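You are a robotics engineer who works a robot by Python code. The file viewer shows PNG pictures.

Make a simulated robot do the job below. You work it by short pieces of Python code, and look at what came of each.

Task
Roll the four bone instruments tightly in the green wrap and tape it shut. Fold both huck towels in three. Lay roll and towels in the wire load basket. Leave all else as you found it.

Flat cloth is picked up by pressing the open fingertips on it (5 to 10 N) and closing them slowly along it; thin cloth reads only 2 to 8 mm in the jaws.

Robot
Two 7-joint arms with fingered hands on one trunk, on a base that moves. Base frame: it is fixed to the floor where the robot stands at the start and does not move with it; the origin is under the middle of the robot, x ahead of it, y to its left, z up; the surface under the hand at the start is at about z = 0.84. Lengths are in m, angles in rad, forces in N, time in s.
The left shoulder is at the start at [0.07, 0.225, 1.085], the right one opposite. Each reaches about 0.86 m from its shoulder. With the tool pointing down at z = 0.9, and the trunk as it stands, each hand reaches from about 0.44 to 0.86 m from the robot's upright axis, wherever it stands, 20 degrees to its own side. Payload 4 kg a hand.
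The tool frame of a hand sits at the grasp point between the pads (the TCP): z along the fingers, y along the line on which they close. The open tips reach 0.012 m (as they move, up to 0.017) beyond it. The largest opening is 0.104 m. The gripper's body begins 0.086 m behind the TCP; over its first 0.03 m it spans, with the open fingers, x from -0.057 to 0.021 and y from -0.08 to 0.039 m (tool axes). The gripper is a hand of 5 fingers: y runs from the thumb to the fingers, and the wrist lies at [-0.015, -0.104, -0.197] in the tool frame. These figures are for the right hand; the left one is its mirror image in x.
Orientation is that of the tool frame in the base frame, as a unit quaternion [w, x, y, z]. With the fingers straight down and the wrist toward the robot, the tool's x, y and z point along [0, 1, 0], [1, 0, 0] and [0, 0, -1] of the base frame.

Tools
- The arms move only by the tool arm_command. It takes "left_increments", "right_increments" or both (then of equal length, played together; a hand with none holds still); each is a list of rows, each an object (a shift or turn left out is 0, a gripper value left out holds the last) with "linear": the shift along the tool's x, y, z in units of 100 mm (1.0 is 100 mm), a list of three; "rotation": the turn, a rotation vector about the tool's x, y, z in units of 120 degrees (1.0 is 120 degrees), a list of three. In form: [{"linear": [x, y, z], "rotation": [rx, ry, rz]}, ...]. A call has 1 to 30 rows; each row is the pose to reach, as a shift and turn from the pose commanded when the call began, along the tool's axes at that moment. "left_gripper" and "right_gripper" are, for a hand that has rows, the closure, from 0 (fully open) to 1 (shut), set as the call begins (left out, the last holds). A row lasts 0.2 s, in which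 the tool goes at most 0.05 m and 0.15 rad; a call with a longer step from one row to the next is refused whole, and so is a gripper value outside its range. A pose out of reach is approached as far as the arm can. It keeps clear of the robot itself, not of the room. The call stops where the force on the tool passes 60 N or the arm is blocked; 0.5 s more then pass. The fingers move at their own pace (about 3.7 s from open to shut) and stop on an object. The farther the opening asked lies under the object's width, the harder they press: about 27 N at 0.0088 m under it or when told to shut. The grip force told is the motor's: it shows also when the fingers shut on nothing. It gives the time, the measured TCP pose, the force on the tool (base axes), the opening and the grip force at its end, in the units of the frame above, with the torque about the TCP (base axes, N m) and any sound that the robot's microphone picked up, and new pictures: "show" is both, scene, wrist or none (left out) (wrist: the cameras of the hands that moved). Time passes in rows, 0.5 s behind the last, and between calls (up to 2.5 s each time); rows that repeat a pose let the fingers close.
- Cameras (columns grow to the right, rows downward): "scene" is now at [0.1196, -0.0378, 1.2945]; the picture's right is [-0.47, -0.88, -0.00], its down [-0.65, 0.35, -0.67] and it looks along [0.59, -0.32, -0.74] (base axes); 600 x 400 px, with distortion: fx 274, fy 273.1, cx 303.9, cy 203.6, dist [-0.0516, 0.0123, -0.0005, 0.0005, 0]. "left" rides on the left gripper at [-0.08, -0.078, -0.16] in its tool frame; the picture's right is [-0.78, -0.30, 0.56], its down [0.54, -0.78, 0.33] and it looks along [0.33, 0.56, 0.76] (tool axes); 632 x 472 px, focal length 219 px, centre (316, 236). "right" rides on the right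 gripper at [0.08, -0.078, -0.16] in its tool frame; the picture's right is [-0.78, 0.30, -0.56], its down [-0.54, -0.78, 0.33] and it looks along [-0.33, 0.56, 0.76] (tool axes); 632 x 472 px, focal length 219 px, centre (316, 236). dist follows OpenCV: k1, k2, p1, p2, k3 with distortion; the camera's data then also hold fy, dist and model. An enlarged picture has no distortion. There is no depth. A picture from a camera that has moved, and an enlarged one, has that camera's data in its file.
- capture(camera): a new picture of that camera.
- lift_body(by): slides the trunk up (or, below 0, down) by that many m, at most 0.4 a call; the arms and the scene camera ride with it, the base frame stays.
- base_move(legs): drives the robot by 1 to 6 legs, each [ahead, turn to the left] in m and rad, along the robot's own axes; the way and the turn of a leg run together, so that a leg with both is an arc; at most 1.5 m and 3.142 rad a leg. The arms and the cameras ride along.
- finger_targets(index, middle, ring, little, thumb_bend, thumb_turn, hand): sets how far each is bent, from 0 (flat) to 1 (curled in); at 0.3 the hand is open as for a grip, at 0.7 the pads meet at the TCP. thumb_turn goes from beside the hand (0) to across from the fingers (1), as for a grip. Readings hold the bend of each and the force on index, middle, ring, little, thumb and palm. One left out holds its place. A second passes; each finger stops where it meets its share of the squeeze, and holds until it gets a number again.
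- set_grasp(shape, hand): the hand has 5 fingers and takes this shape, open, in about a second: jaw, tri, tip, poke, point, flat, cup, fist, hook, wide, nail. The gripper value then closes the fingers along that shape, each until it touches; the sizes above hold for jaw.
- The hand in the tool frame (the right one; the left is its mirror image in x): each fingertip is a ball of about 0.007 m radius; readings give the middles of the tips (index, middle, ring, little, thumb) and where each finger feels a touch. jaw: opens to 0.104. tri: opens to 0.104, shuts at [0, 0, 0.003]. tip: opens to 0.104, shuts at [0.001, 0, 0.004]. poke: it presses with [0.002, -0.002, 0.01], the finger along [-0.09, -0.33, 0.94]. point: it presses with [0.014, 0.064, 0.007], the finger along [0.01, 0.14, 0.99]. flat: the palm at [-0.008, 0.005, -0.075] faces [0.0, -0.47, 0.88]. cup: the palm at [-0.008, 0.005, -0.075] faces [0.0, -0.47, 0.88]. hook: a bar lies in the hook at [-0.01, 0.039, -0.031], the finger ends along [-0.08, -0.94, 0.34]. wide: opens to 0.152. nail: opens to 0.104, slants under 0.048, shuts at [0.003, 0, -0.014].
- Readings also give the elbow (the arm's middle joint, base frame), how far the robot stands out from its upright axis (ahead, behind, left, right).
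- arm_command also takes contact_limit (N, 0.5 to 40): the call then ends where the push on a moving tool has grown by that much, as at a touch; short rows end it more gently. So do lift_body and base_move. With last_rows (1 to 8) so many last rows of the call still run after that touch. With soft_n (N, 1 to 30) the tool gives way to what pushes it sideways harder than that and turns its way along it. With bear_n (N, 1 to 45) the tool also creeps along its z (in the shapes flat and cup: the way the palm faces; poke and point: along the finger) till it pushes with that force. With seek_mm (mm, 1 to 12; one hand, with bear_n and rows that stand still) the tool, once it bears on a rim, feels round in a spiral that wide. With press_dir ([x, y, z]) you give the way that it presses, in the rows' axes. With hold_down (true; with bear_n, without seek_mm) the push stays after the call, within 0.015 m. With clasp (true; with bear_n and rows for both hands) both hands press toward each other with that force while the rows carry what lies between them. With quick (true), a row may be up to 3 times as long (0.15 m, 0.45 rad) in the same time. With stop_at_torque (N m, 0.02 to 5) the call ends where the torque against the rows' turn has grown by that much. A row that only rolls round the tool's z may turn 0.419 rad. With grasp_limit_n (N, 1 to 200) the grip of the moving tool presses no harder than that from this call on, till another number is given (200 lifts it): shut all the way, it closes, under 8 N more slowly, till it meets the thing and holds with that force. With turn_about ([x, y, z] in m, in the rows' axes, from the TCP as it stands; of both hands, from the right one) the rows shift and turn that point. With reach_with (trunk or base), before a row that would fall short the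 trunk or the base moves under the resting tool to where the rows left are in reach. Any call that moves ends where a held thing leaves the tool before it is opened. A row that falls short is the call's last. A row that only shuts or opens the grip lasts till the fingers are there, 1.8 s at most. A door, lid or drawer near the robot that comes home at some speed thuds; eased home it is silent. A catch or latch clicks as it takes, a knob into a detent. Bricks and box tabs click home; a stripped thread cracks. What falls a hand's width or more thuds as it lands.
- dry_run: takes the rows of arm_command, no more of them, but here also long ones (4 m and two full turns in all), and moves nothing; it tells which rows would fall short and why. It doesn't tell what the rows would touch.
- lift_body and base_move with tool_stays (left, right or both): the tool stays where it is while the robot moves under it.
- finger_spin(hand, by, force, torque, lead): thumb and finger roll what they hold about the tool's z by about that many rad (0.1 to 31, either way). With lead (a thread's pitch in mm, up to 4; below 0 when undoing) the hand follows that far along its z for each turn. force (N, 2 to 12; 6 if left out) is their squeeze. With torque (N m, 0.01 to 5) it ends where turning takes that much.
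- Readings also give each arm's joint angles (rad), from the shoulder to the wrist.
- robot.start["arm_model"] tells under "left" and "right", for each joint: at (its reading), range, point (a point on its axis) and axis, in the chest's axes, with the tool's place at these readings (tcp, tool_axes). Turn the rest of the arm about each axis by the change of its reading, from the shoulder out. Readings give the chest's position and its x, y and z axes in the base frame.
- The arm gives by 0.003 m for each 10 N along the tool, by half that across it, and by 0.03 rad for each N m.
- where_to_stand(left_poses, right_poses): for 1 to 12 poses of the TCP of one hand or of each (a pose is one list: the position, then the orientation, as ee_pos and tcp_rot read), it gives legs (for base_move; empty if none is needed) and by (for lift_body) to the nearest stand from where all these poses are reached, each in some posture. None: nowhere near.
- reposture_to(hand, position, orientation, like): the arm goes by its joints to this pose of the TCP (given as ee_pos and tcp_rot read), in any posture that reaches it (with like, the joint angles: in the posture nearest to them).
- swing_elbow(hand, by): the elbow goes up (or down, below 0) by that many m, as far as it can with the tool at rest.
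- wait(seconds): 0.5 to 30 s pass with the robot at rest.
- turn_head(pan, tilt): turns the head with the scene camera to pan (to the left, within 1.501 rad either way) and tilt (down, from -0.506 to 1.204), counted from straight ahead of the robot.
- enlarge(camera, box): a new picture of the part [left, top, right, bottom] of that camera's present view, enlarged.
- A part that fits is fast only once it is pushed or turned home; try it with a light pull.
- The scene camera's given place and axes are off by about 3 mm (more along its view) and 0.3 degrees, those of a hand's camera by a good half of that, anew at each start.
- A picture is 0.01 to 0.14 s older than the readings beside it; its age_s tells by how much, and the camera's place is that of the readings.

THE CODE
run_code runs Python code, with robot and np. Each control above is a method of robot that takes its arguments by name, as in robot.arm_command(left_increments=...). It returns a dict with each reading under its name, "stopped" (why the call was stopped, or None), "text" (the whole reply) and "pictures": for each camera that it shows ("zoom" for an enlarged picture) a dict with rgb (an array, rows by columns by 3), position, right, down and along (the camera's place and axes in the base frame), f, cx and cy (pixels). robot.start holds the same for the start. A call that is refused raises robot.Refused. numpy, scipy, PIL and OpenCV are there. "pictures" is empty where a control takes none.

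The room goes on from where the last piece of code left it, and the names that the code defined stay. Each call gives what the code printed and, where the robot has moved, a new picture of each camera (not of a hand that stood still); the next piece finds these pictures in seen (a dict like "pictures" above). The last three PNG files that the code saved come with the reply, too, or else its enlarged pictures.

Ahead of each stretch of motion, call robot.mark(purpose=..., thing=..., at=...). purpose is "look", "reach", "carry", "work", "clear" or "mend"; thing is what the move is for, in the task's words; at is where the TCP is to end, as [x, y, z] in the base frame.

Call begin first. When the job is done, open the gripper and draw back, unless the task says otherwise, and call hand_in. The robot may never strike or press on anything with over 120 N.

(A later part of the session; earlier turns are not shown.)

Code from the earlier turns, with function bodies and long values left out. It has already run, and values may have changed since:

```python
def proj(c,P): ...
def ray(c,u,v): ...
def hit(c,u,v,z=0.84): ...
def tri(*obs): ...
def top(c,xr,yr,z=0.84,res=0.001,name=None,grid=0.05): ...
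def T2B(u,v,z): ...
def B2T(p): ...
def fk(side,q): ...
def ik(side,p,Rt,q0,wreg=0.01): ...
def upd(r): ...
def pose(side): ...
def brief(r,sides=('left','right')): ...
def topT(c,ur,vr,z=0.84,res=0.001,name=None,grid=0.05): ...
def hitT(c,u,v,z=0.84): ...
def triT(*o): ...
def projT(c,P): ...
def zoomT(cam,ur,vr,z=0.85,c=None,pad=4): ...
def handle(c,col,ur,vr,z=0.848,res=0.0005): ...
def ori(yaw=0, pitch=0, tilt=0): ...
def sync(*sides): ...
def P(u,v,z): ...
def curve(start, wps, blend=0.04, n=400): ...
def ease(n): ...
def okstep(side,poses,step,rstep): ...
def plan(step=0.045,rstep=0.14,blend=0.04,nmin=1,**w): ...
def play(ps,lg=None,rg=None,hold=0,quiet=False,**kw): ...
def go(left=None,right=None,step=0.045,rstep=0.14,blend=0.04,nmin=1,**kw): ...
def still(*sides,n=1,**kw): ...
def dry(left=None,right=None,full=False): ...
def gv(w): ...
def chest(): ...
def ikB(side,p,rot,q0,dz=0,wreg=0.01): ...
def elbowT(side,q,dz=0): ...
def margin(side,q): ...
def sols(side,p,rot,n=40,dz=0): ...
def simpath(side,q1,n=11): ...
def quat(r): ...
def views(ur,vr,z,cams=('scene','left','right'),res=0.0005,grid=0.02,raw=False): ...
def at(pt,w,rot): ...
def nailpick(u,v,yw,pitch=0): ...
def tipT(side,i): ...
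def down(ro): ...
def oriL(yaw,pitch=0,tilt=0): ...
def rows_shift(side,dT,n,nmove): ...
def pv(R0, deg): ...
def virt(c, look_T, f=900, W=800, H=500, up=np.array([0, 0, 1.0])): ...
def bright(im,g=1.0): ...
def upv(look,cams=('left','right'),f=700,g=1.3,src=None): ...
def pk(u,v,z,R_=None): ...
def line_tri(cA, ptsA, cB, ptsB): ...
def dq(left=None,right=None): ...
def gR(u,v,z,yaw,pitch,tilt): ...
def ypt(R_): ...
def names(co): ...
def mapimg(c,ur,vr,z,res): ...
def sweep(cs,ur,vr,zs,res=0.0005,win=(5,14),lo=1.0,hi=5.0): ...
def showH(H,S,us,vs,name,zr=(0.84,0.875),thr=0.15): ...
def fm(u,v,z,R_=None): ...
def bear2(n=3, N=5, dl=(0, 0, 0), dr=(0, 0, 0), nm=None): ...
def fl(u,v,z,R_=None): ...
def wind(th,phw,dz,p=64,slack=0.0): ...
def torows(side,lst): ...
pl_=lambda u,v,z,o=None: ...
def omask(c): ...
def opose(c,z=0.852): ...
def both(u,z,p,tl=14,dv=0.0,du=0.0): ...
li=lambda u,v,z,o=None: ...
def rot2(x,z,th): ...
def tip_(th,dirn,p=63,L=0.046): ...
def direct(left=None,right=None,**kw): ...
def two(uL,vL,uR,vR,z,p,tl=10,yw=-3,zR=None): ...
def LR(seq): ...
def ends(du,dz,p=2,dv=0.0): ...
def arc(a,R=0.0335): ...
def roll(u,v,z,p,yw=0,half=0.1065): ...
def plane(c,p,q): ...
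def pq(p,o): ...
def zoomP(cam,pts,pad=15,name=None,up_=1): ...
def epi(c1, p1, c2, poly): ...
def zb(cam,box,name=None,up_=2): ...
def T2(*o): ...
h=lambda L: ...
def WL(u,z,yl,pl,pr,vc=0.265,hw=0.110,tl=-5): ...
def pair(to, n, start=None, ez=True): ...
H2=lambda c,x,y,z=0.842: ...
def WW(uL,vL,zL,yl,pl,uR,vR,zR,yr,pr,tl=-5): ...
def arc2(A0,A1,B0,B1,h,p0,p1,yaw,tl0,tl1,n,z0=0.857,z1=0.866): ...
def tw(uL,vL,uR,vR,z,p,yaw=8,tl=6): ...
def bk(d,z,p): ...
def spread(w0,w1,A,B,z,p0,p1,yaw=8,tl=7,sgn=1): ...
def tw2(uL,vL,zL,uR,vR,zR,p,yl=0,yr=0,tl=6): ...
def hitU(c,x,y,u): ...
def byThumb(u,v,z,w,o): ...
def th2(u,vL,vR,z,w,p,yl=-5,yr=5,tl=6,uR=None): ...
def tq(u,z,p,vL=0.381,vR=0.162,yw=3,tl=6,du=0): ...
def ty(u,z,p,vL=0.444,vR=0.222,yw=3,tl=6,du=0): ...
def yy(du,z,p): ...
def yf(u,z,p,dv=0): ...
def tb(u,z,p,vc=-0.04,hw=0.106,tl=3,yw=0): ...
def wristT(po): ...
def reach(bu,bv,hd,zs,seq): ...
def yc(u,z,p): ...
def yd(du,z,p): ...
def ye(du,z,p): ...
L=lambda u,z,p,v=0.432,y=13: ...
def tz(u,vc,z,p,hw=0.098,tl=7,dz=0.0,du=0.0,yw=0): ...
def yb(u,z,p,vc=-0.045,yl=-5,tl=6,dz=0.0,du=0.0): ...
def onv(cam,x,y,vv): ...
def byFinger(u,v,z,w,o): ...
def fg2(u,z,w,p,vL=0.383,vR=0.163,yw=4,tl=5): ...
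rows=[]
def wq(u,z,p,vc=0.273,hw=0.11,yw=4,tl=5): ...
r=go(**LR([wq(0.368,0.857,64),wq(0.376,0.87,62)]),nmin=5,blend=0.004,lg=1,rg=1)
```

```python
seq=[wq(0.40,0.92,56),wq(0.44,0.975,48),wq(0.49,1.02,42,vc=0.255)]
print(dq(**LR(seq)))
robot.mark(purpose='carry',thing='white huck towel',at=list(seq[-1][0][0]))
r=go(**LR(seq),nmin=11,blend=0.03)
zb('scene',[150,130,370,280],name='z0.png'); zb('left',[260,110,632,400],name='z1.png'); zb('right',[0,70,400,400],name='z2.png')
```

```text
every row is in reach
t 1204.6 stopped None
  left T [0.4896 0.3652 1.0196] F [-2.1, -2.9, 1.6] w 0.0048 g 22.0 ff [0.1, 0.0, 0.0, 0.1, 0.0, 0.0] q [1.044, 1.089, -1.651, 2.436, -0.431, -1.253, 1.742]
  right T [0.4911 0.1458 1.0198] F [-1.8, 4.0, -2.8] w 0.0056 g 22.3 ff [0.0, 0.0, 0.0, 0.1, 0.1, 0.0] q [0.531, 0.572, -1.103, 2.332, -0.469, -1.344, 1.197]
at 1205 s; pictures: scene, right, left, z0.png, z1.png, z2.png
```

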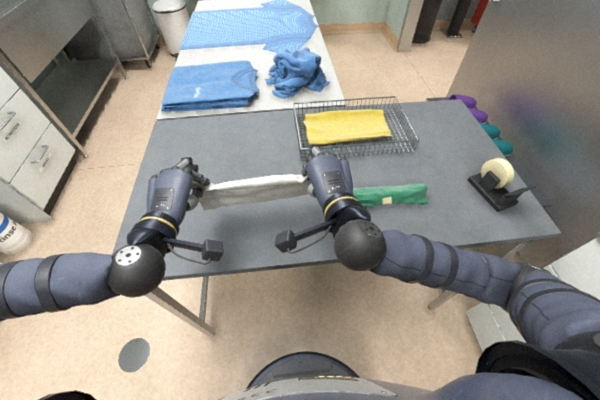

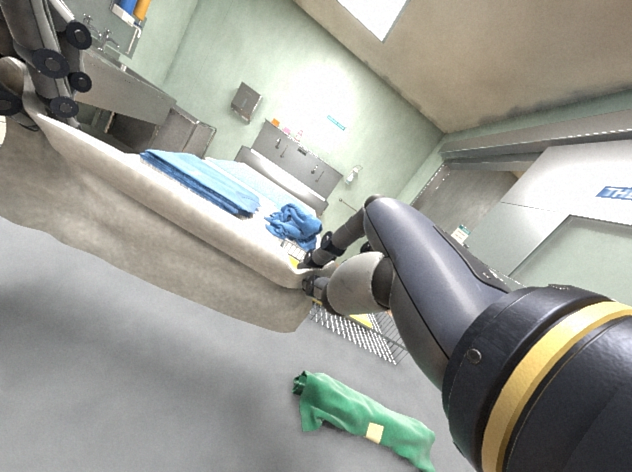

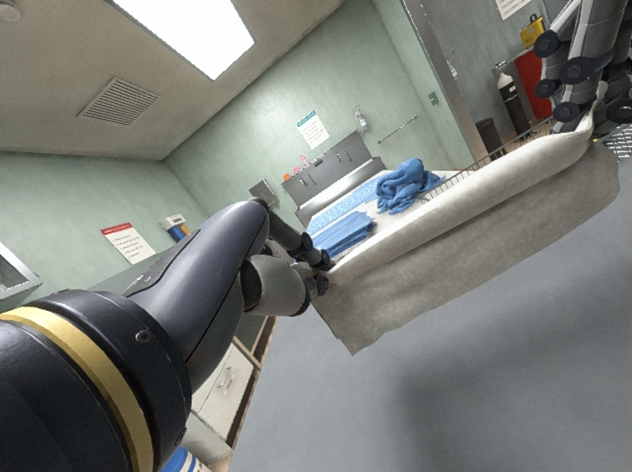

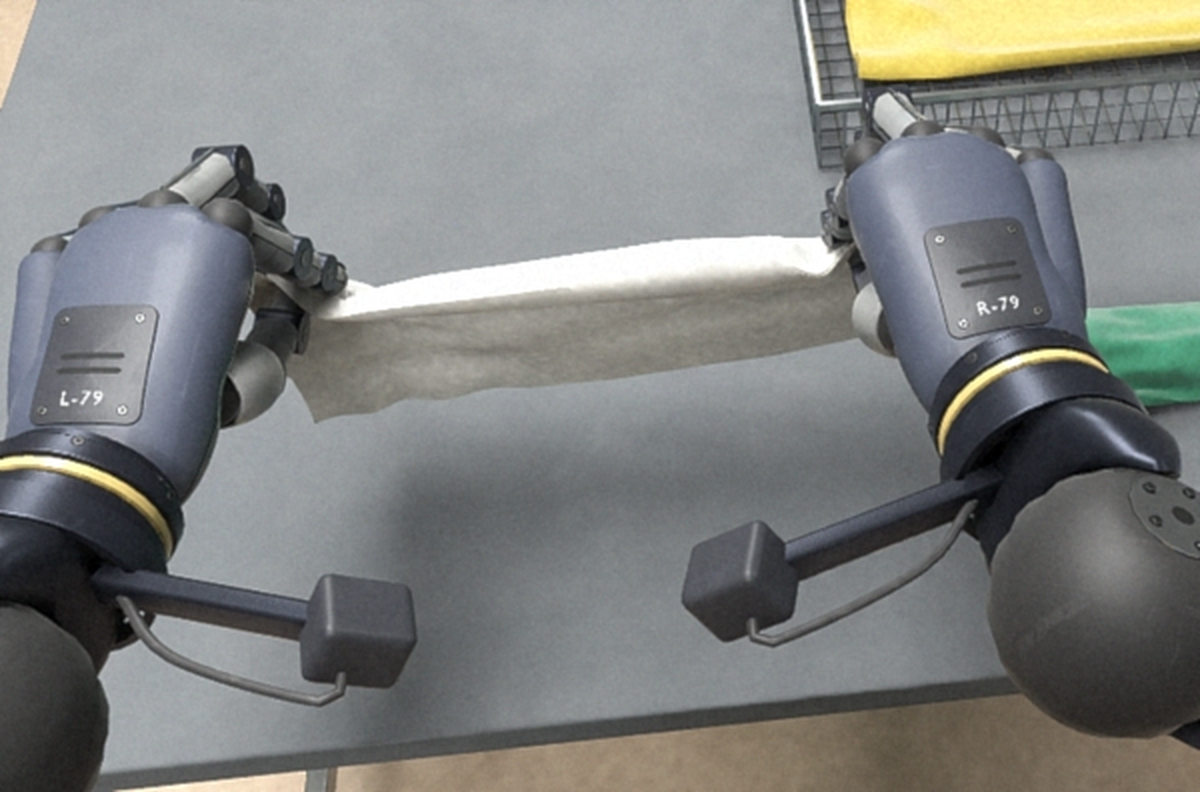

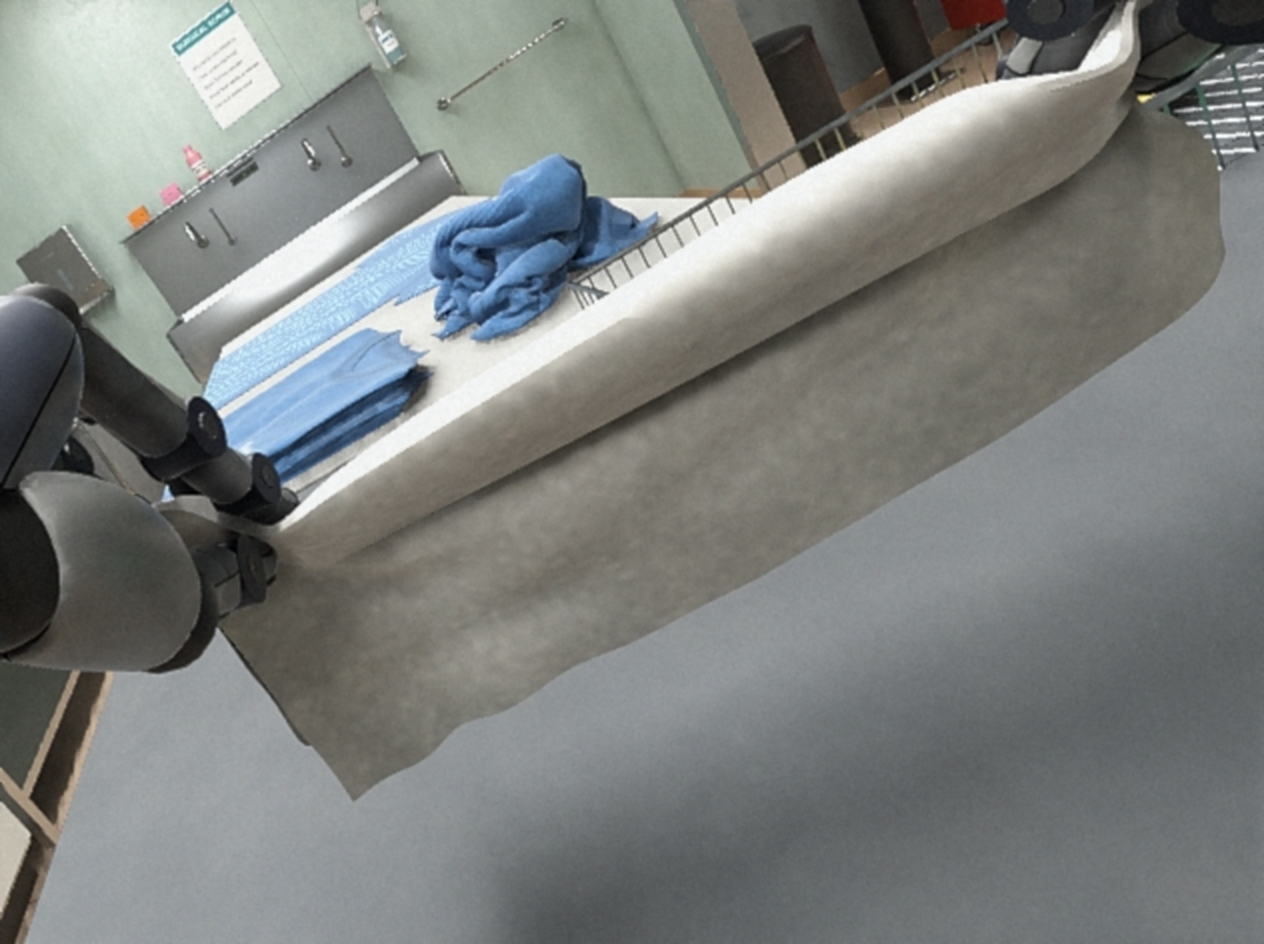

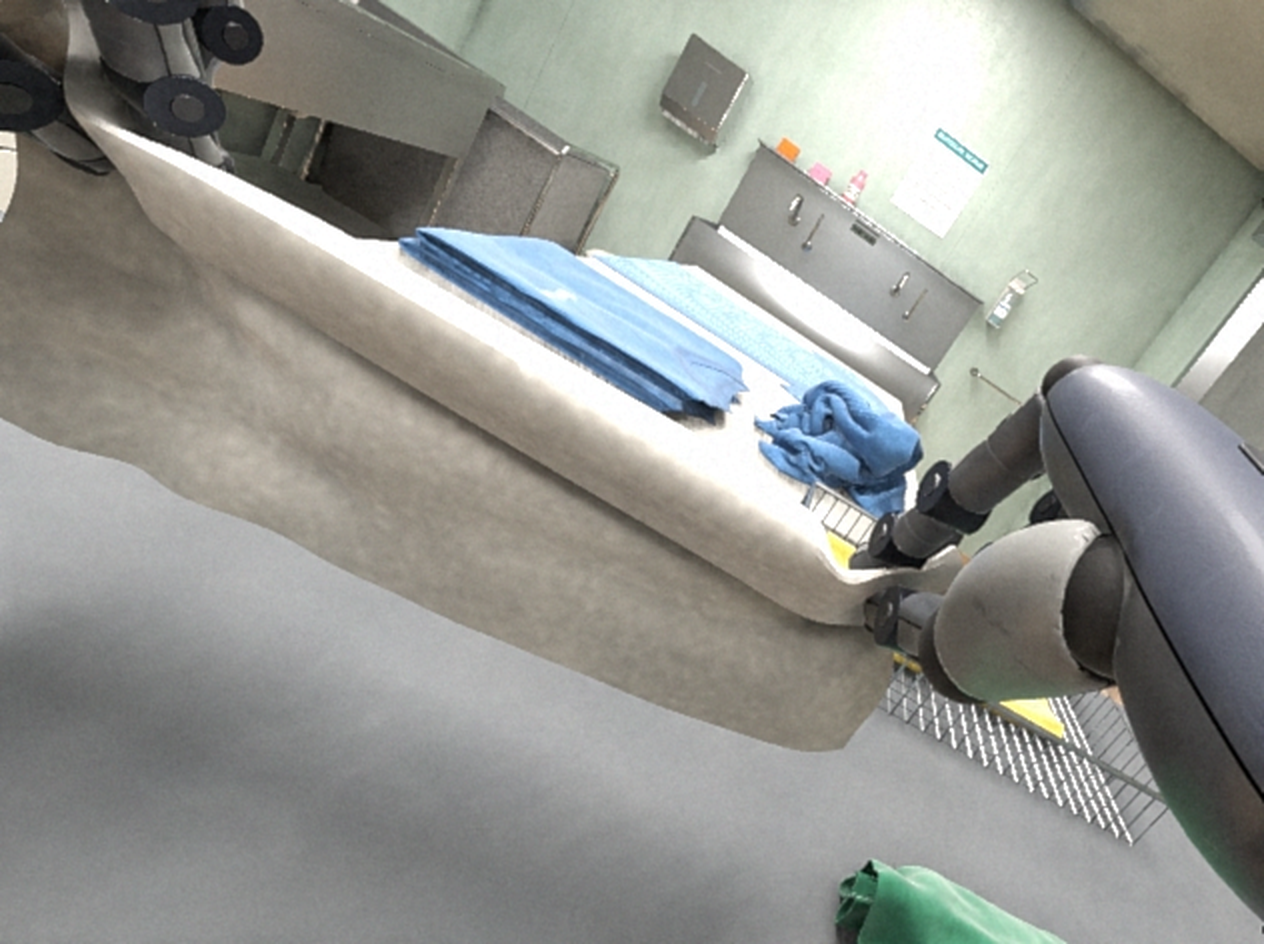

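```python
print('A left corner',T2(('left',355,799),('scene',315,422)))
print('A right corner',T2(('left',1222,262),('right',845,748)))
robot.mark(purpose='carry',thing='white huck towel into the wire load basket',at=list(P(0.81,0.08,0.88)))
r=robot.base_move(legs=[[0.135,0]]); upd(r); sync(); brief(r)
print([l for l in r['text'].split('\n') if 'robot x' in l or 'chest pos' in l or 'trunk' in l])
print(B2T(np.array(r['chest position'])) if 'chest position' in r else '')
views((0.68,0.96),(-0.24,0.16),0.85,cams=('scene',),res=0.0004); zb('left',[260,110,632,400],name='z1.png'); zb('right',[0,70,400,400],name='z2.png')
```

```text
A left corner (array([0.494 , 0.3853, 0.928 ]), array([0.0022, 0.0022]))
A right corner (array([0.5216, 0.1137, 0.9391]), array([0.0026, 0.0026]))
t 1207.3 stopped None
  left T [0.6205 0.3645 1.0201] F [-0.8, -2.0, 1.9] w 0.0048 g 22.0 ff [0.0, 0.0, 0.0, 0.0, 0.0, 0.1] q [1.045, 1.087, -1.649, 2.435, -0.431, -1.253, 1.742]
  right T [0.6216 0.1451 1.02  ] F [-2.8, 4.1, -1.4] w 0.0056 g 21.8 ff [0.1, 0.0, 0.0, 0.1, 0.1, 0.0] q [0.529, 0.572, -1.103, 2.33, -0.471, -1.342, 1.199]
['trunk travel left (down, up): [-0.736, 0.204]', 'robot x, y, heading: [0.1777, 0.16, -0.275]', 'chest position: [0.177, 0.1623, 1.2405]']
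[0.1283 0.203  1.2405]
at 1208 s; pictures: scene, right, left, v_scene.png, z1.png, z2.png
```

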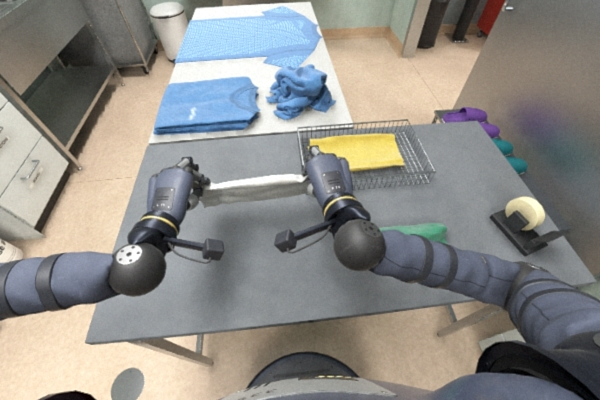

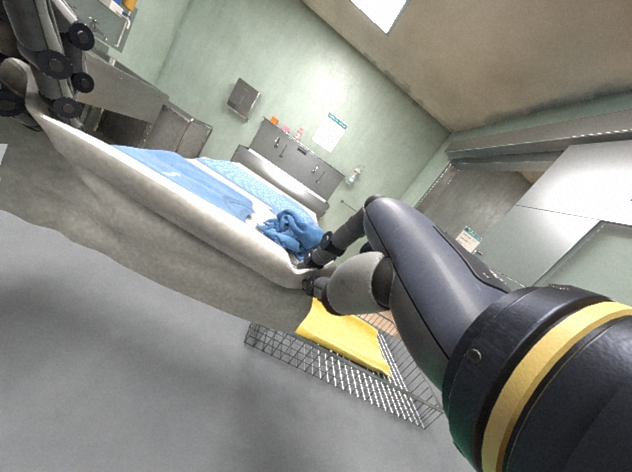

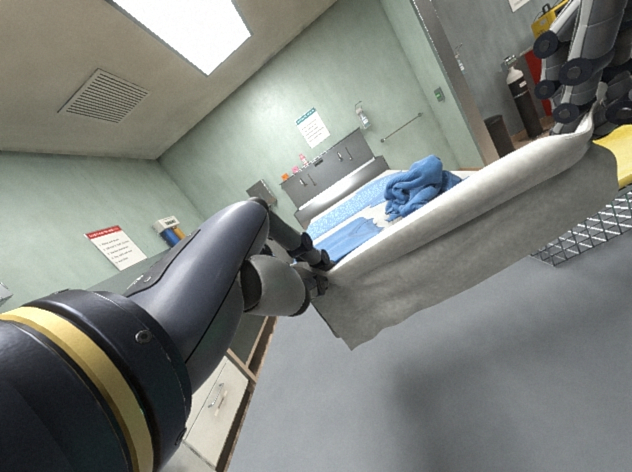

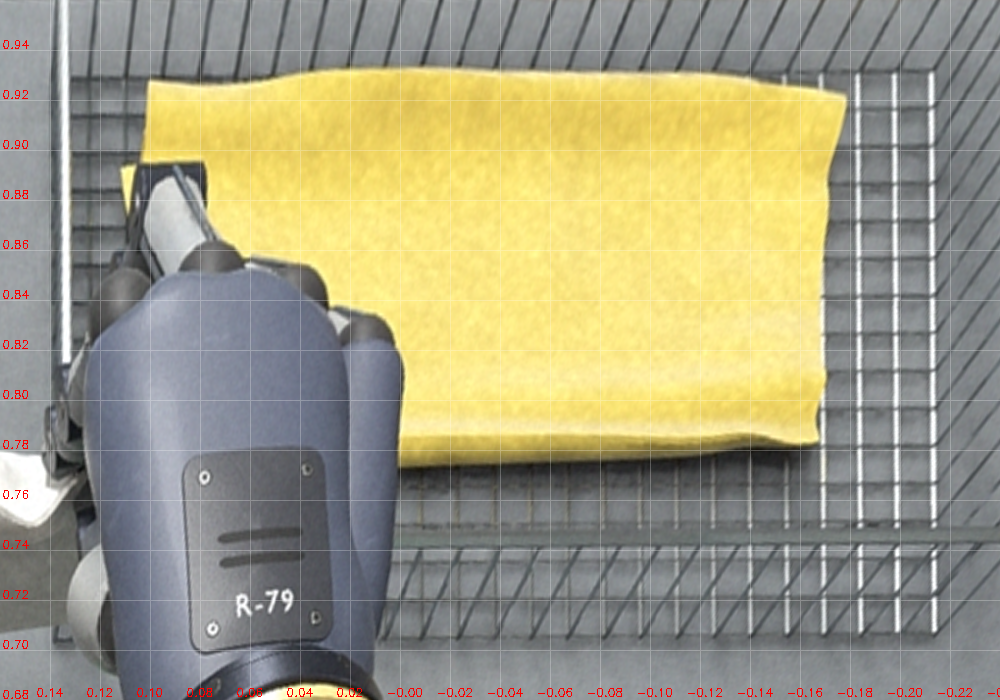

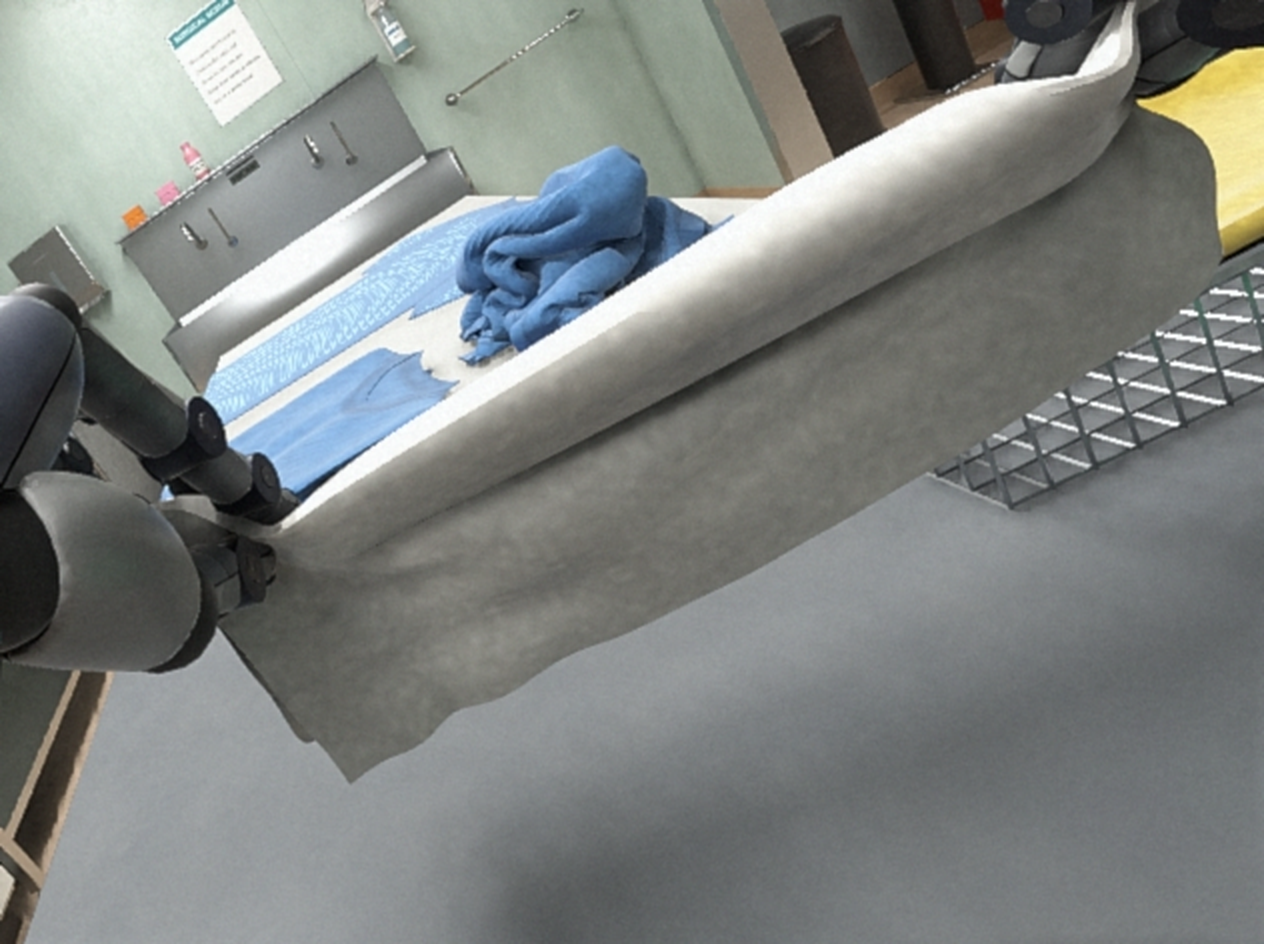

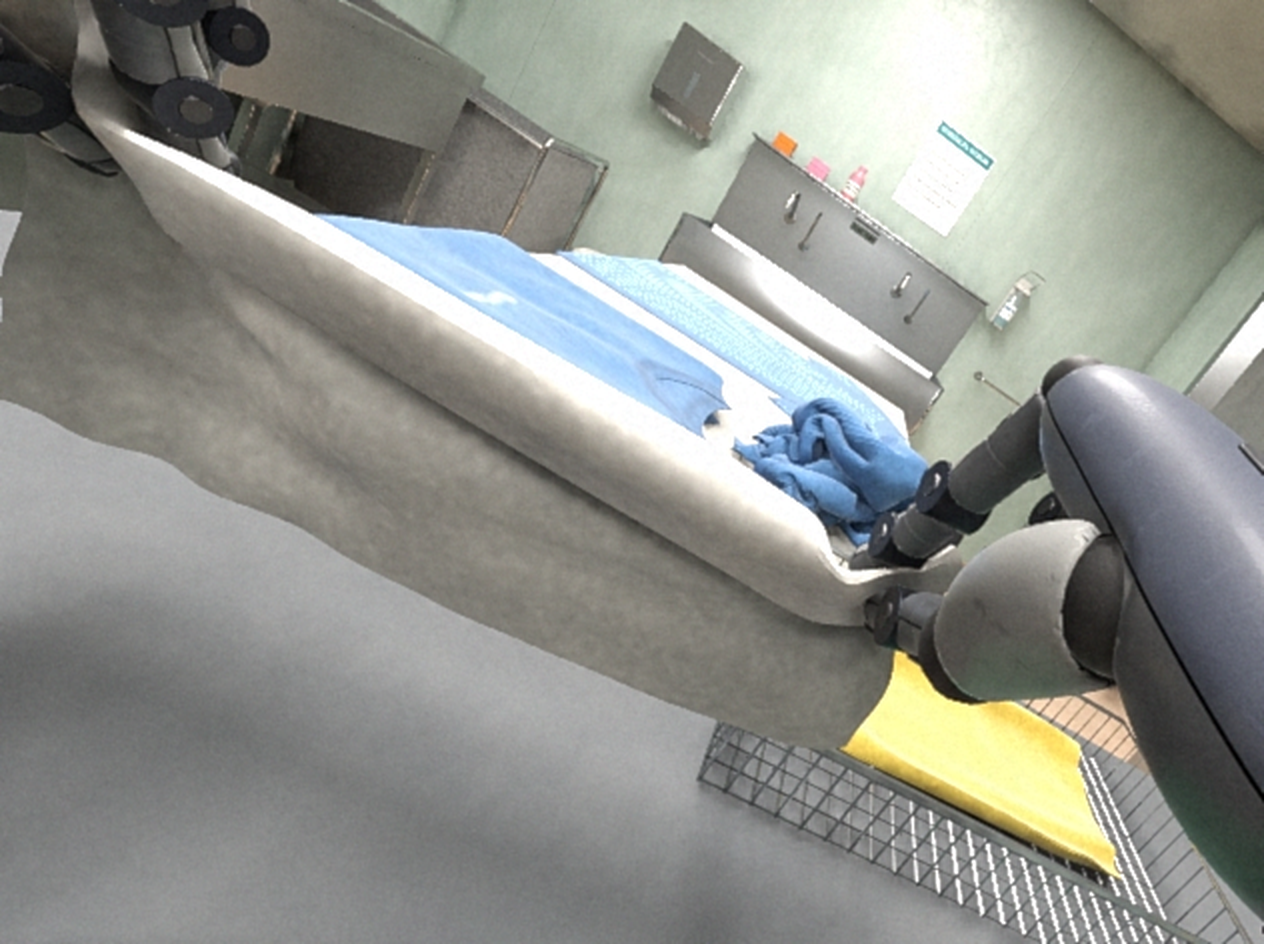

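```python
def wb(u,z,p,vc=-0.038): return wq(u,z,p,vc=vc,hw=0.1098)
tr=[wb(0.72,1.025,42,vc=0.13),wb(0.85,1.015,44,vc=-0.025),wb(0.883,0.985,44),wb(0.884,0.957,44)]
lay=[wb(0.872,0.944,44),wb(0.85,0.922,43),wb(0.83,0.899,40),wb(0.818,0.884,37)]
print(dq(**LR(tr+lay)))
robot.mark(purpose='carry',thing='white huck towel into the wire load basket',at=list(lay[-1][0][0]))
r=go(**LR(tr),step=0.035,blend=0.025,nmin=18)
zb('scene',[280,80,460,205],name='z0.png'); zb('left',[260,110,632,400],name='z1.png'); zb('right',[0,70,400,400],name='z2.png')
```

```text
every row is in reach
t 1212.1 stopped None
  left T [0.8843 0.0709 0.956 ] F [-1.7, -0.8, 3.8] w 0.0048 g 21.9 ff [0.0, 0.0, 0.0, 0.0, 0.0, 0.1] q [1.147, -0.145, -1.573, 0.785, -0.36, -0.829, 1.829]
  right T [ 0.8845 -0.1472  0.9561] F [-4.0, 2.1, 0.7] w 0.0056 g 22.2 ff [0.1, 0.0, 0.0, 0.0, 0.0, 0.0] q [0.757, 0.777, -0.838, 1.187, -0.113, -0.089, 1.22]
at 1213 s; pictures: scene, right, left, z0.png, z1.png, z2.png
```

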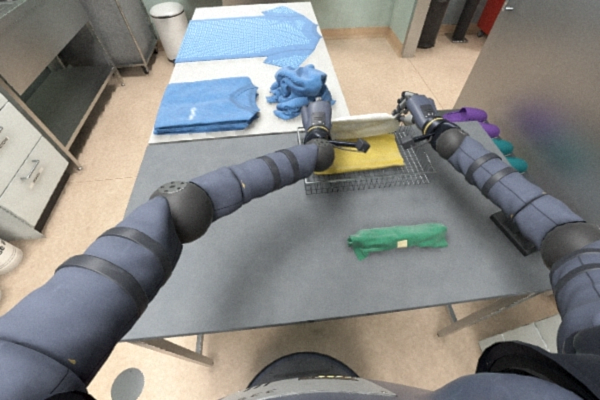

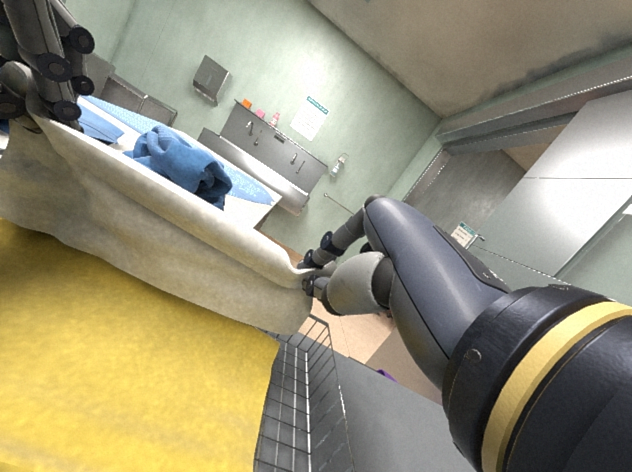

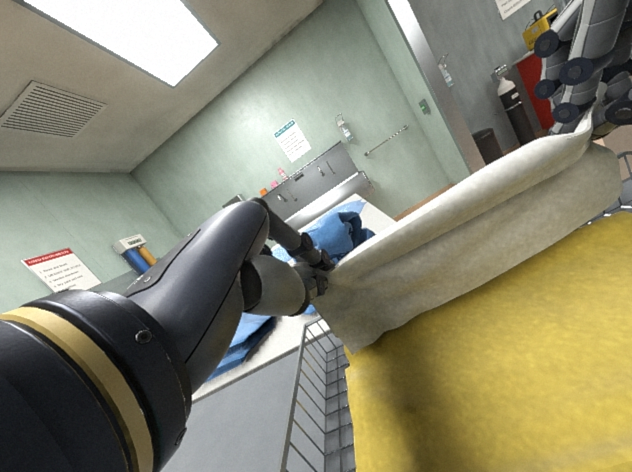

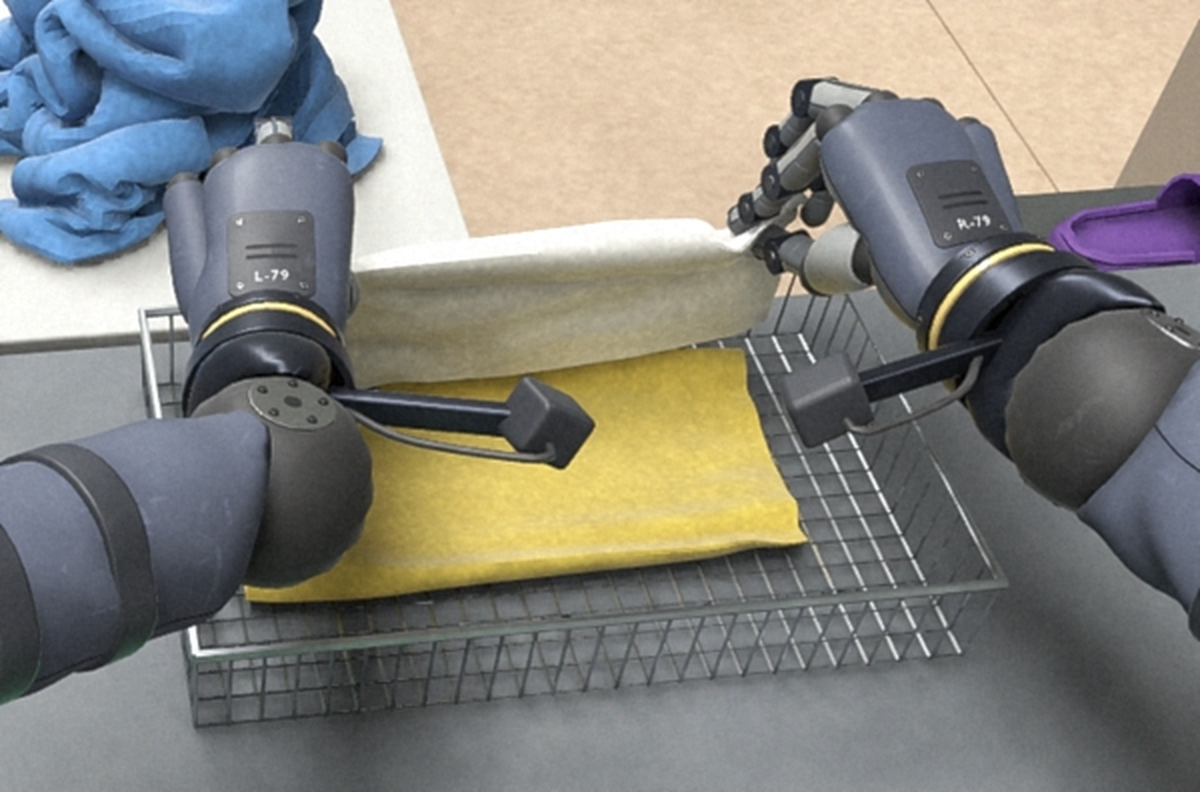

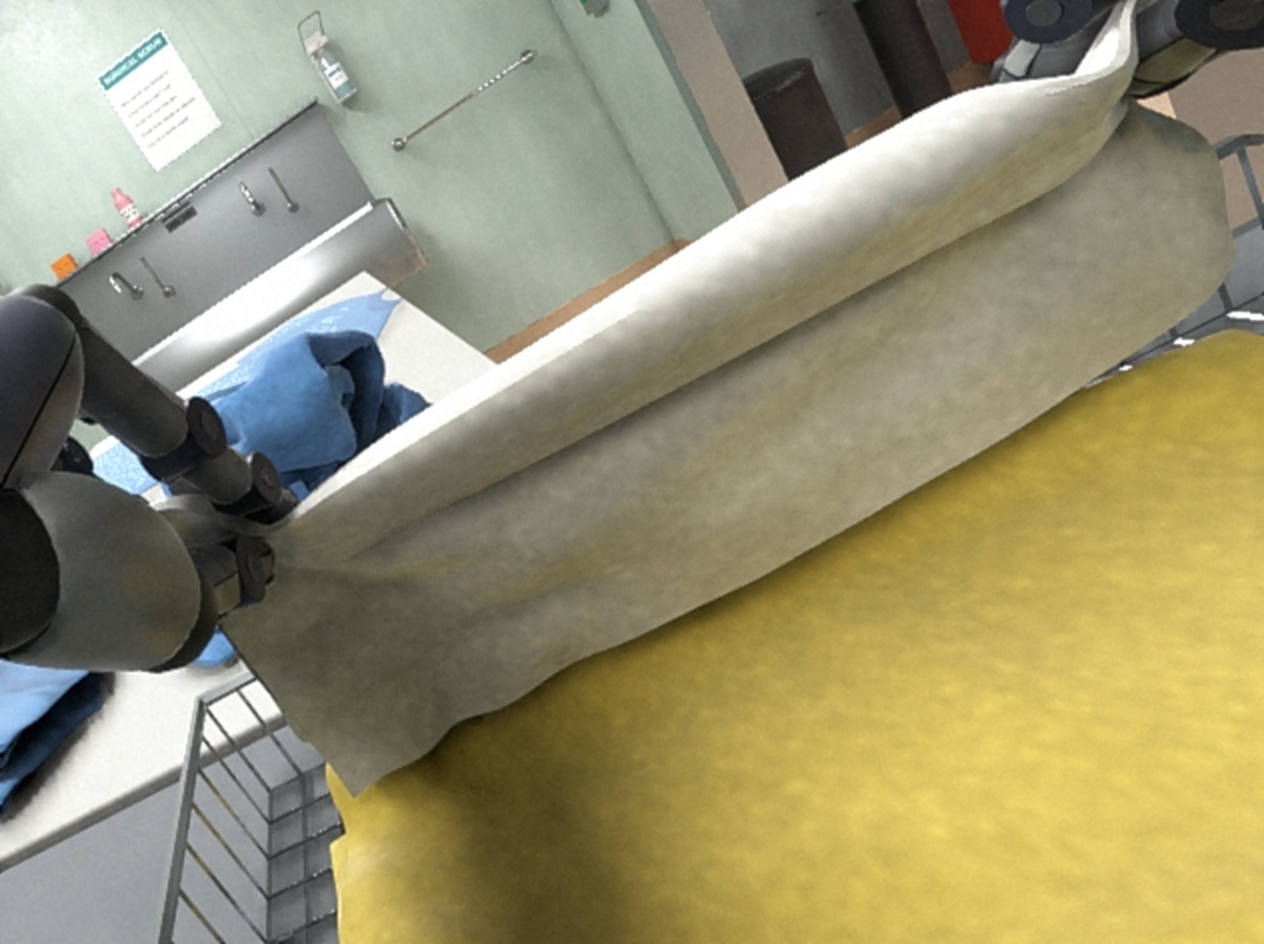

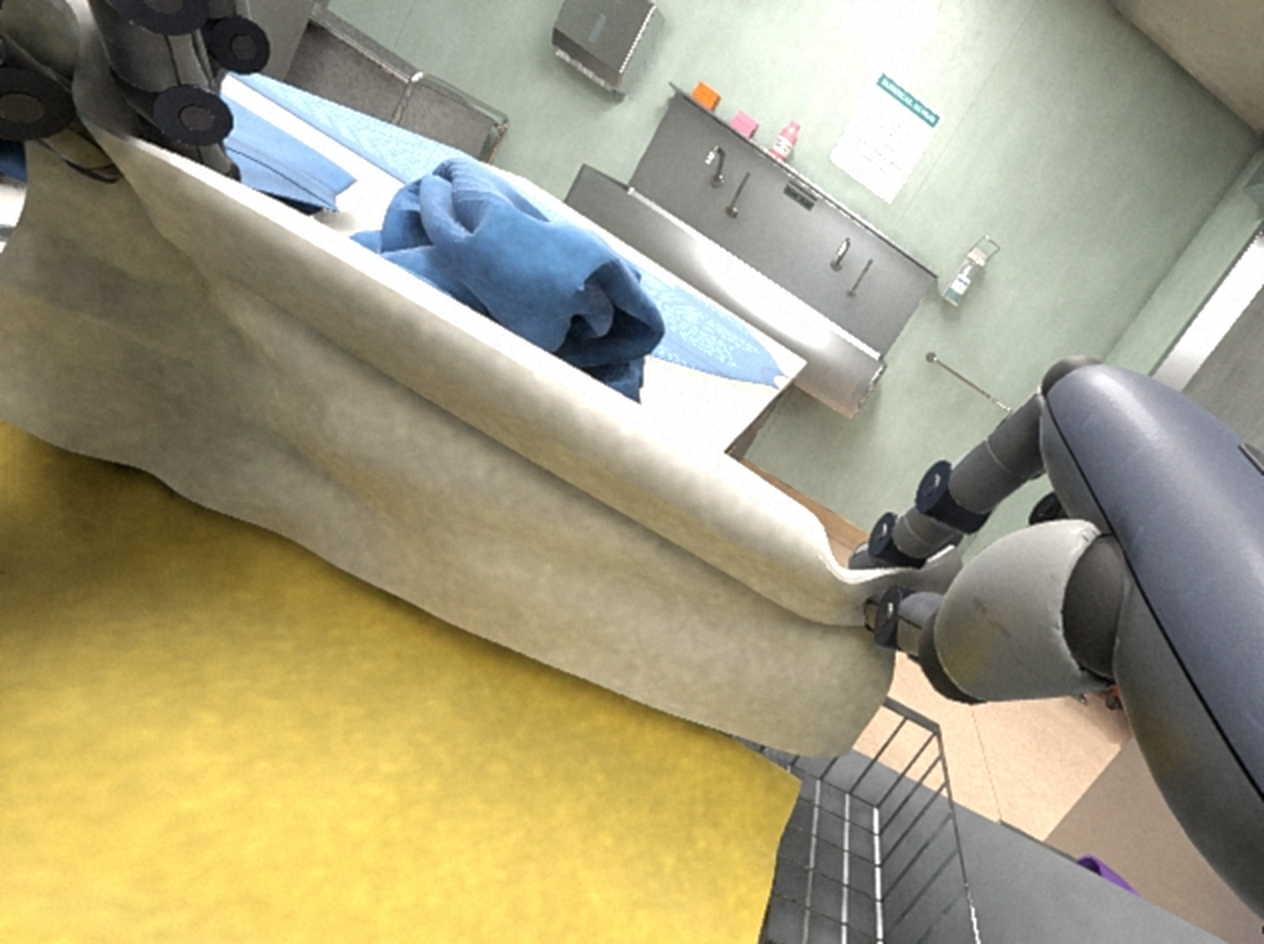

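```python
lay=[wb(0.874,0.943,44),wb(0.852,0.925,44),wb(0.832,0.903,42)]
r=go(**LR(lay),nmin=7,blend=0.01)
zb('scene',[280,90,460,205],name='z0.png'); zb('left',[260,110,632,400],name='z1.png'); zb('right',[0,70,400,400],name='z2.png')
```

```text
t 1214.6 stopped None
  left T [0.8322 0.0715 0.9031] F [-1.0, -2.1, 2.5] w 0.0048 g 21.9 ff [0.1, 0.0, 0.0, 0.1, 0.0, 0.0] q [1.044, -0.087, -1.621, 0.948, -0.422, -0.956, 1.871]
  right T [ 0.8323 -0.1481  0.9033] F [-0.4, 3.3, 0.9] w 0.0056 g 21.4 ff [0.0, 0.0, 0.0, 0.0, 0.1, 0.1] q [0.501, 0.778, -0.642, 1.309, -0.194, -0.094, 1.182]
at 1215 s; pictures: scene, right, left, z0.png, z1.png, z2.png
```

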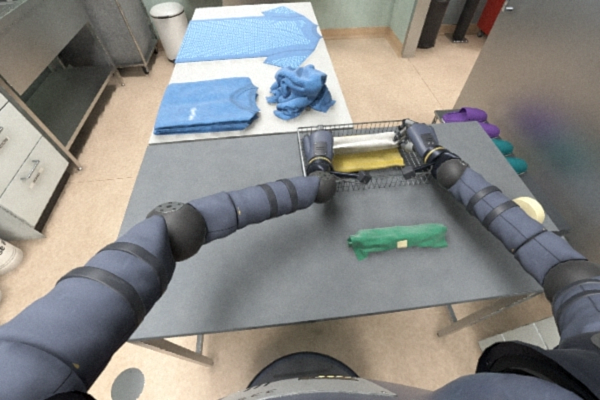

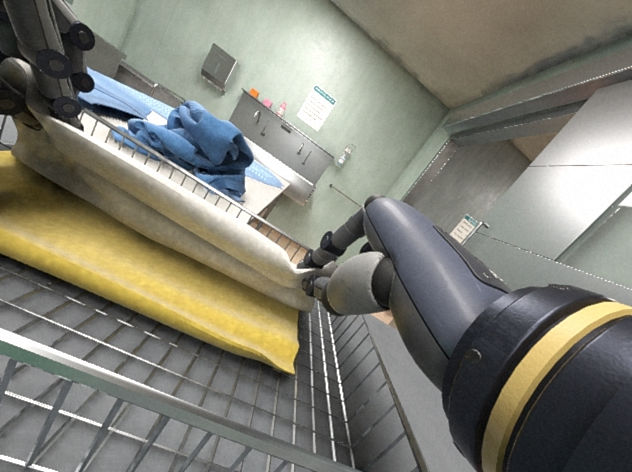

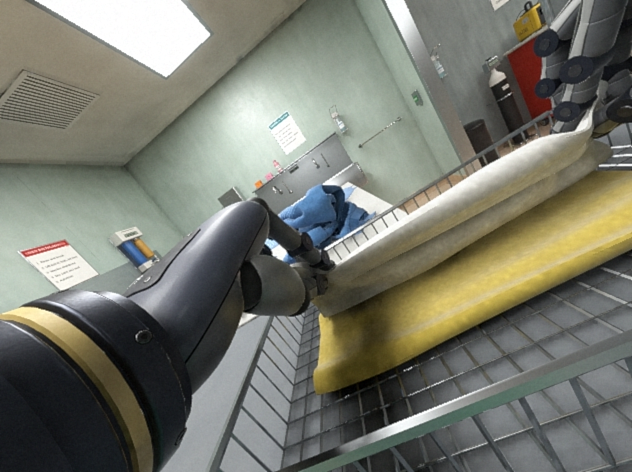

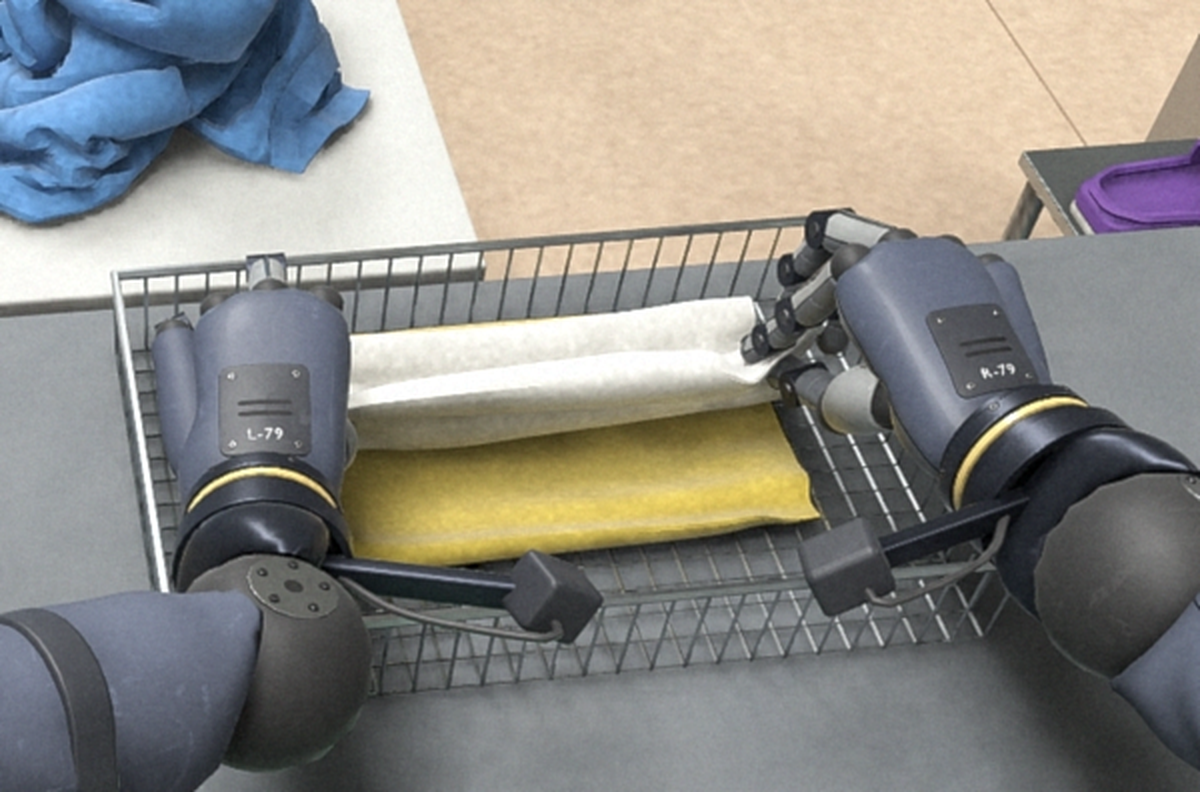

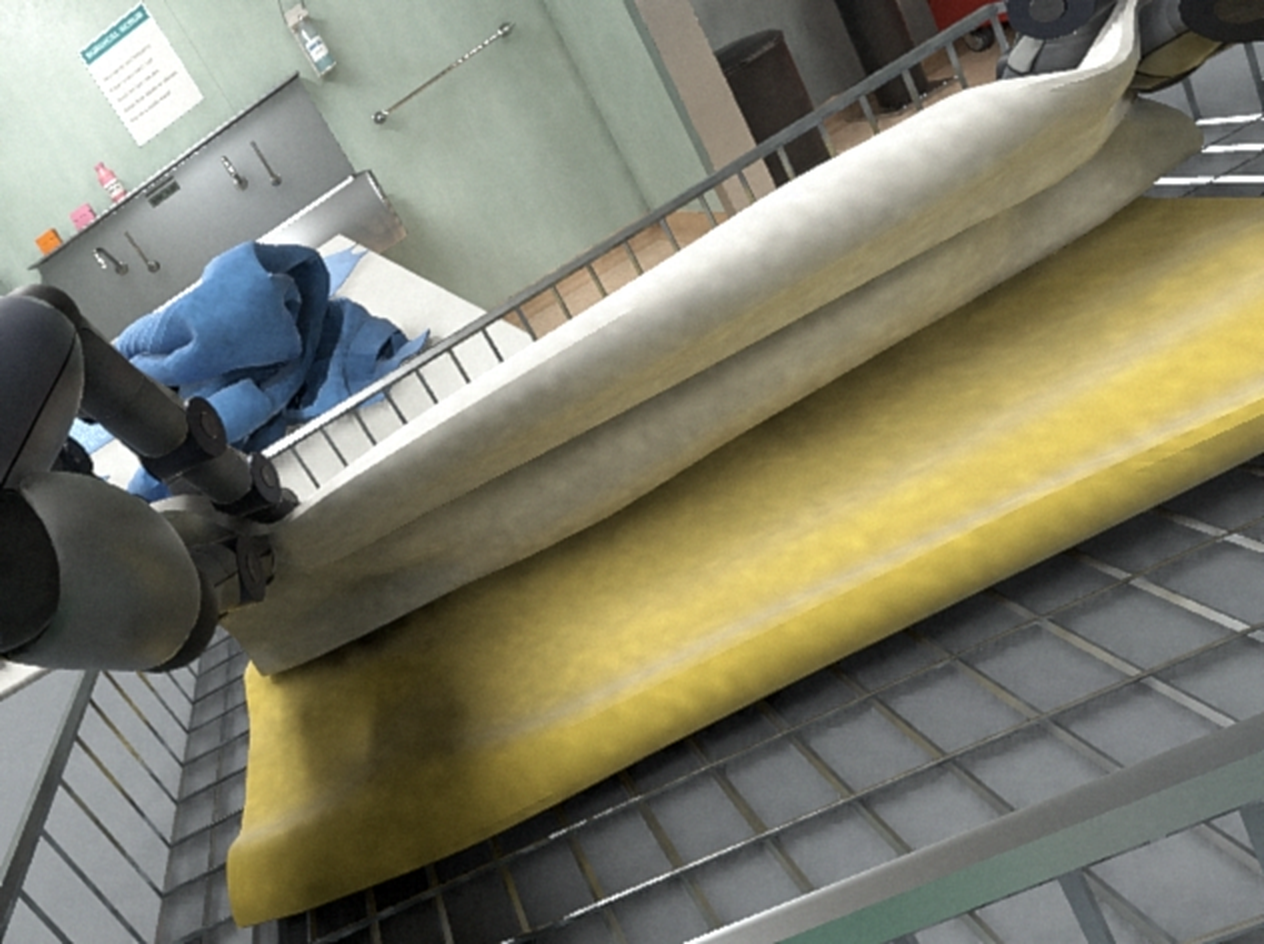

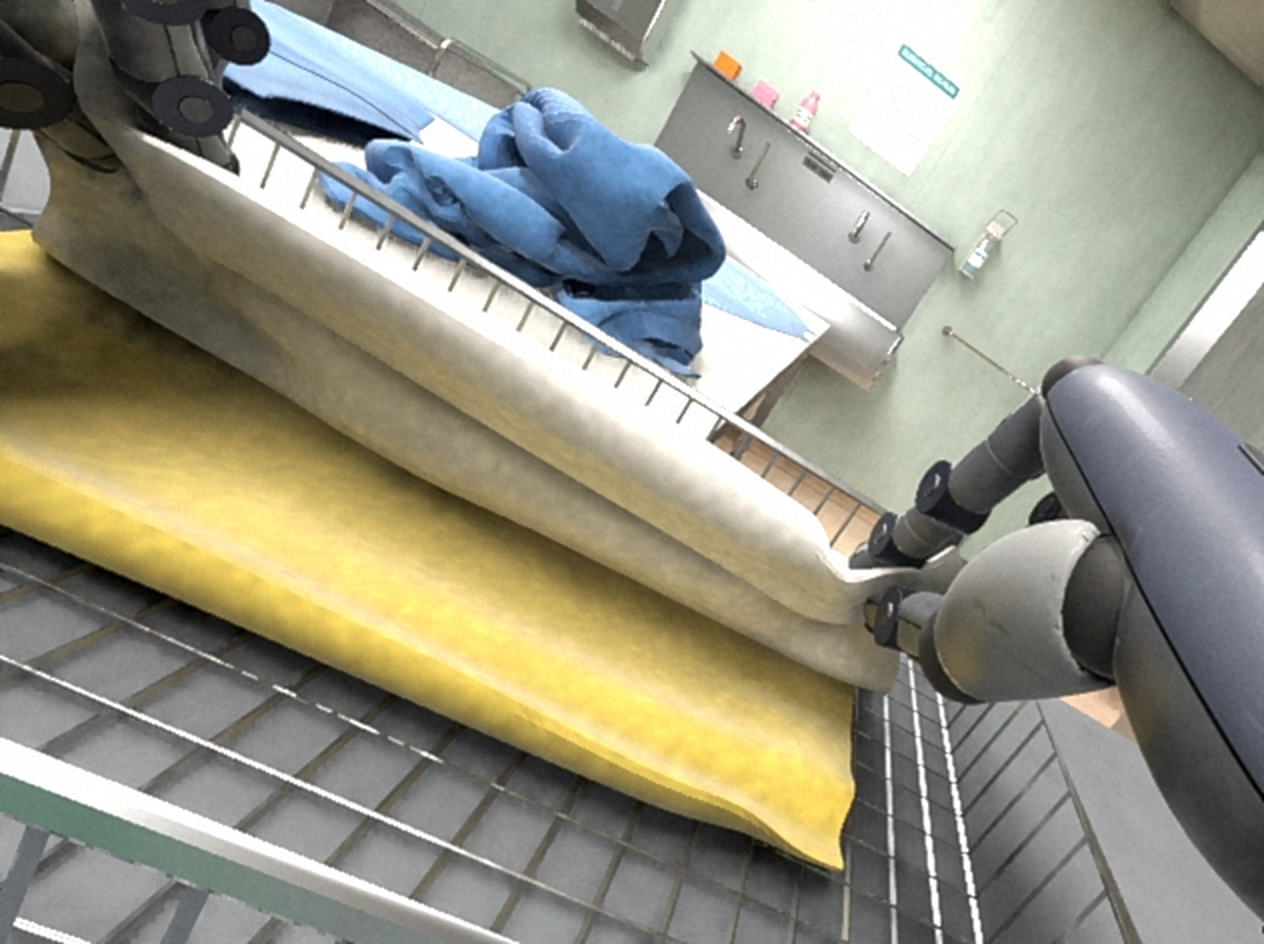

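```python
lay=[wb(0.818,0.893,39),wb(0.808,0.884,35)]
r=go(**LR(lay),nmin=5,blend=0.006,contact_limit=7)
zb('scene',[280,100,460,205],name='z0.png'); zb('left',[260,110,632,400],name='z1.png'); zb('right',[0,70,400,400],name='z2.png')
```

```text
t 1216.6 stopped None
  left T [0.8082 0.072  0.8839] F [-2.2, -2.2, 0.0] w 0.0048 g 21.7 ff [0.1, 0.1, 0.1, 0.0, 0.0, 0.0] q [1.026, -0.059, -1.587, 1.035, -0.276, -0.986, 1.744]
  right T [ 0.8078 -0.1478  0.8835] F [-1.0, 2.8, 0.8] w 0.0056 g 22.3 ff [0.0, 0.1, 0.0, 0.0, 0.1, 0.0] q [0.559, 0.888, -0.827, 1.389, -0.052, -0.202, 1.204]
at 1217 s; pictures: scene, right, left, z0.png, z1.png, z2.png
```

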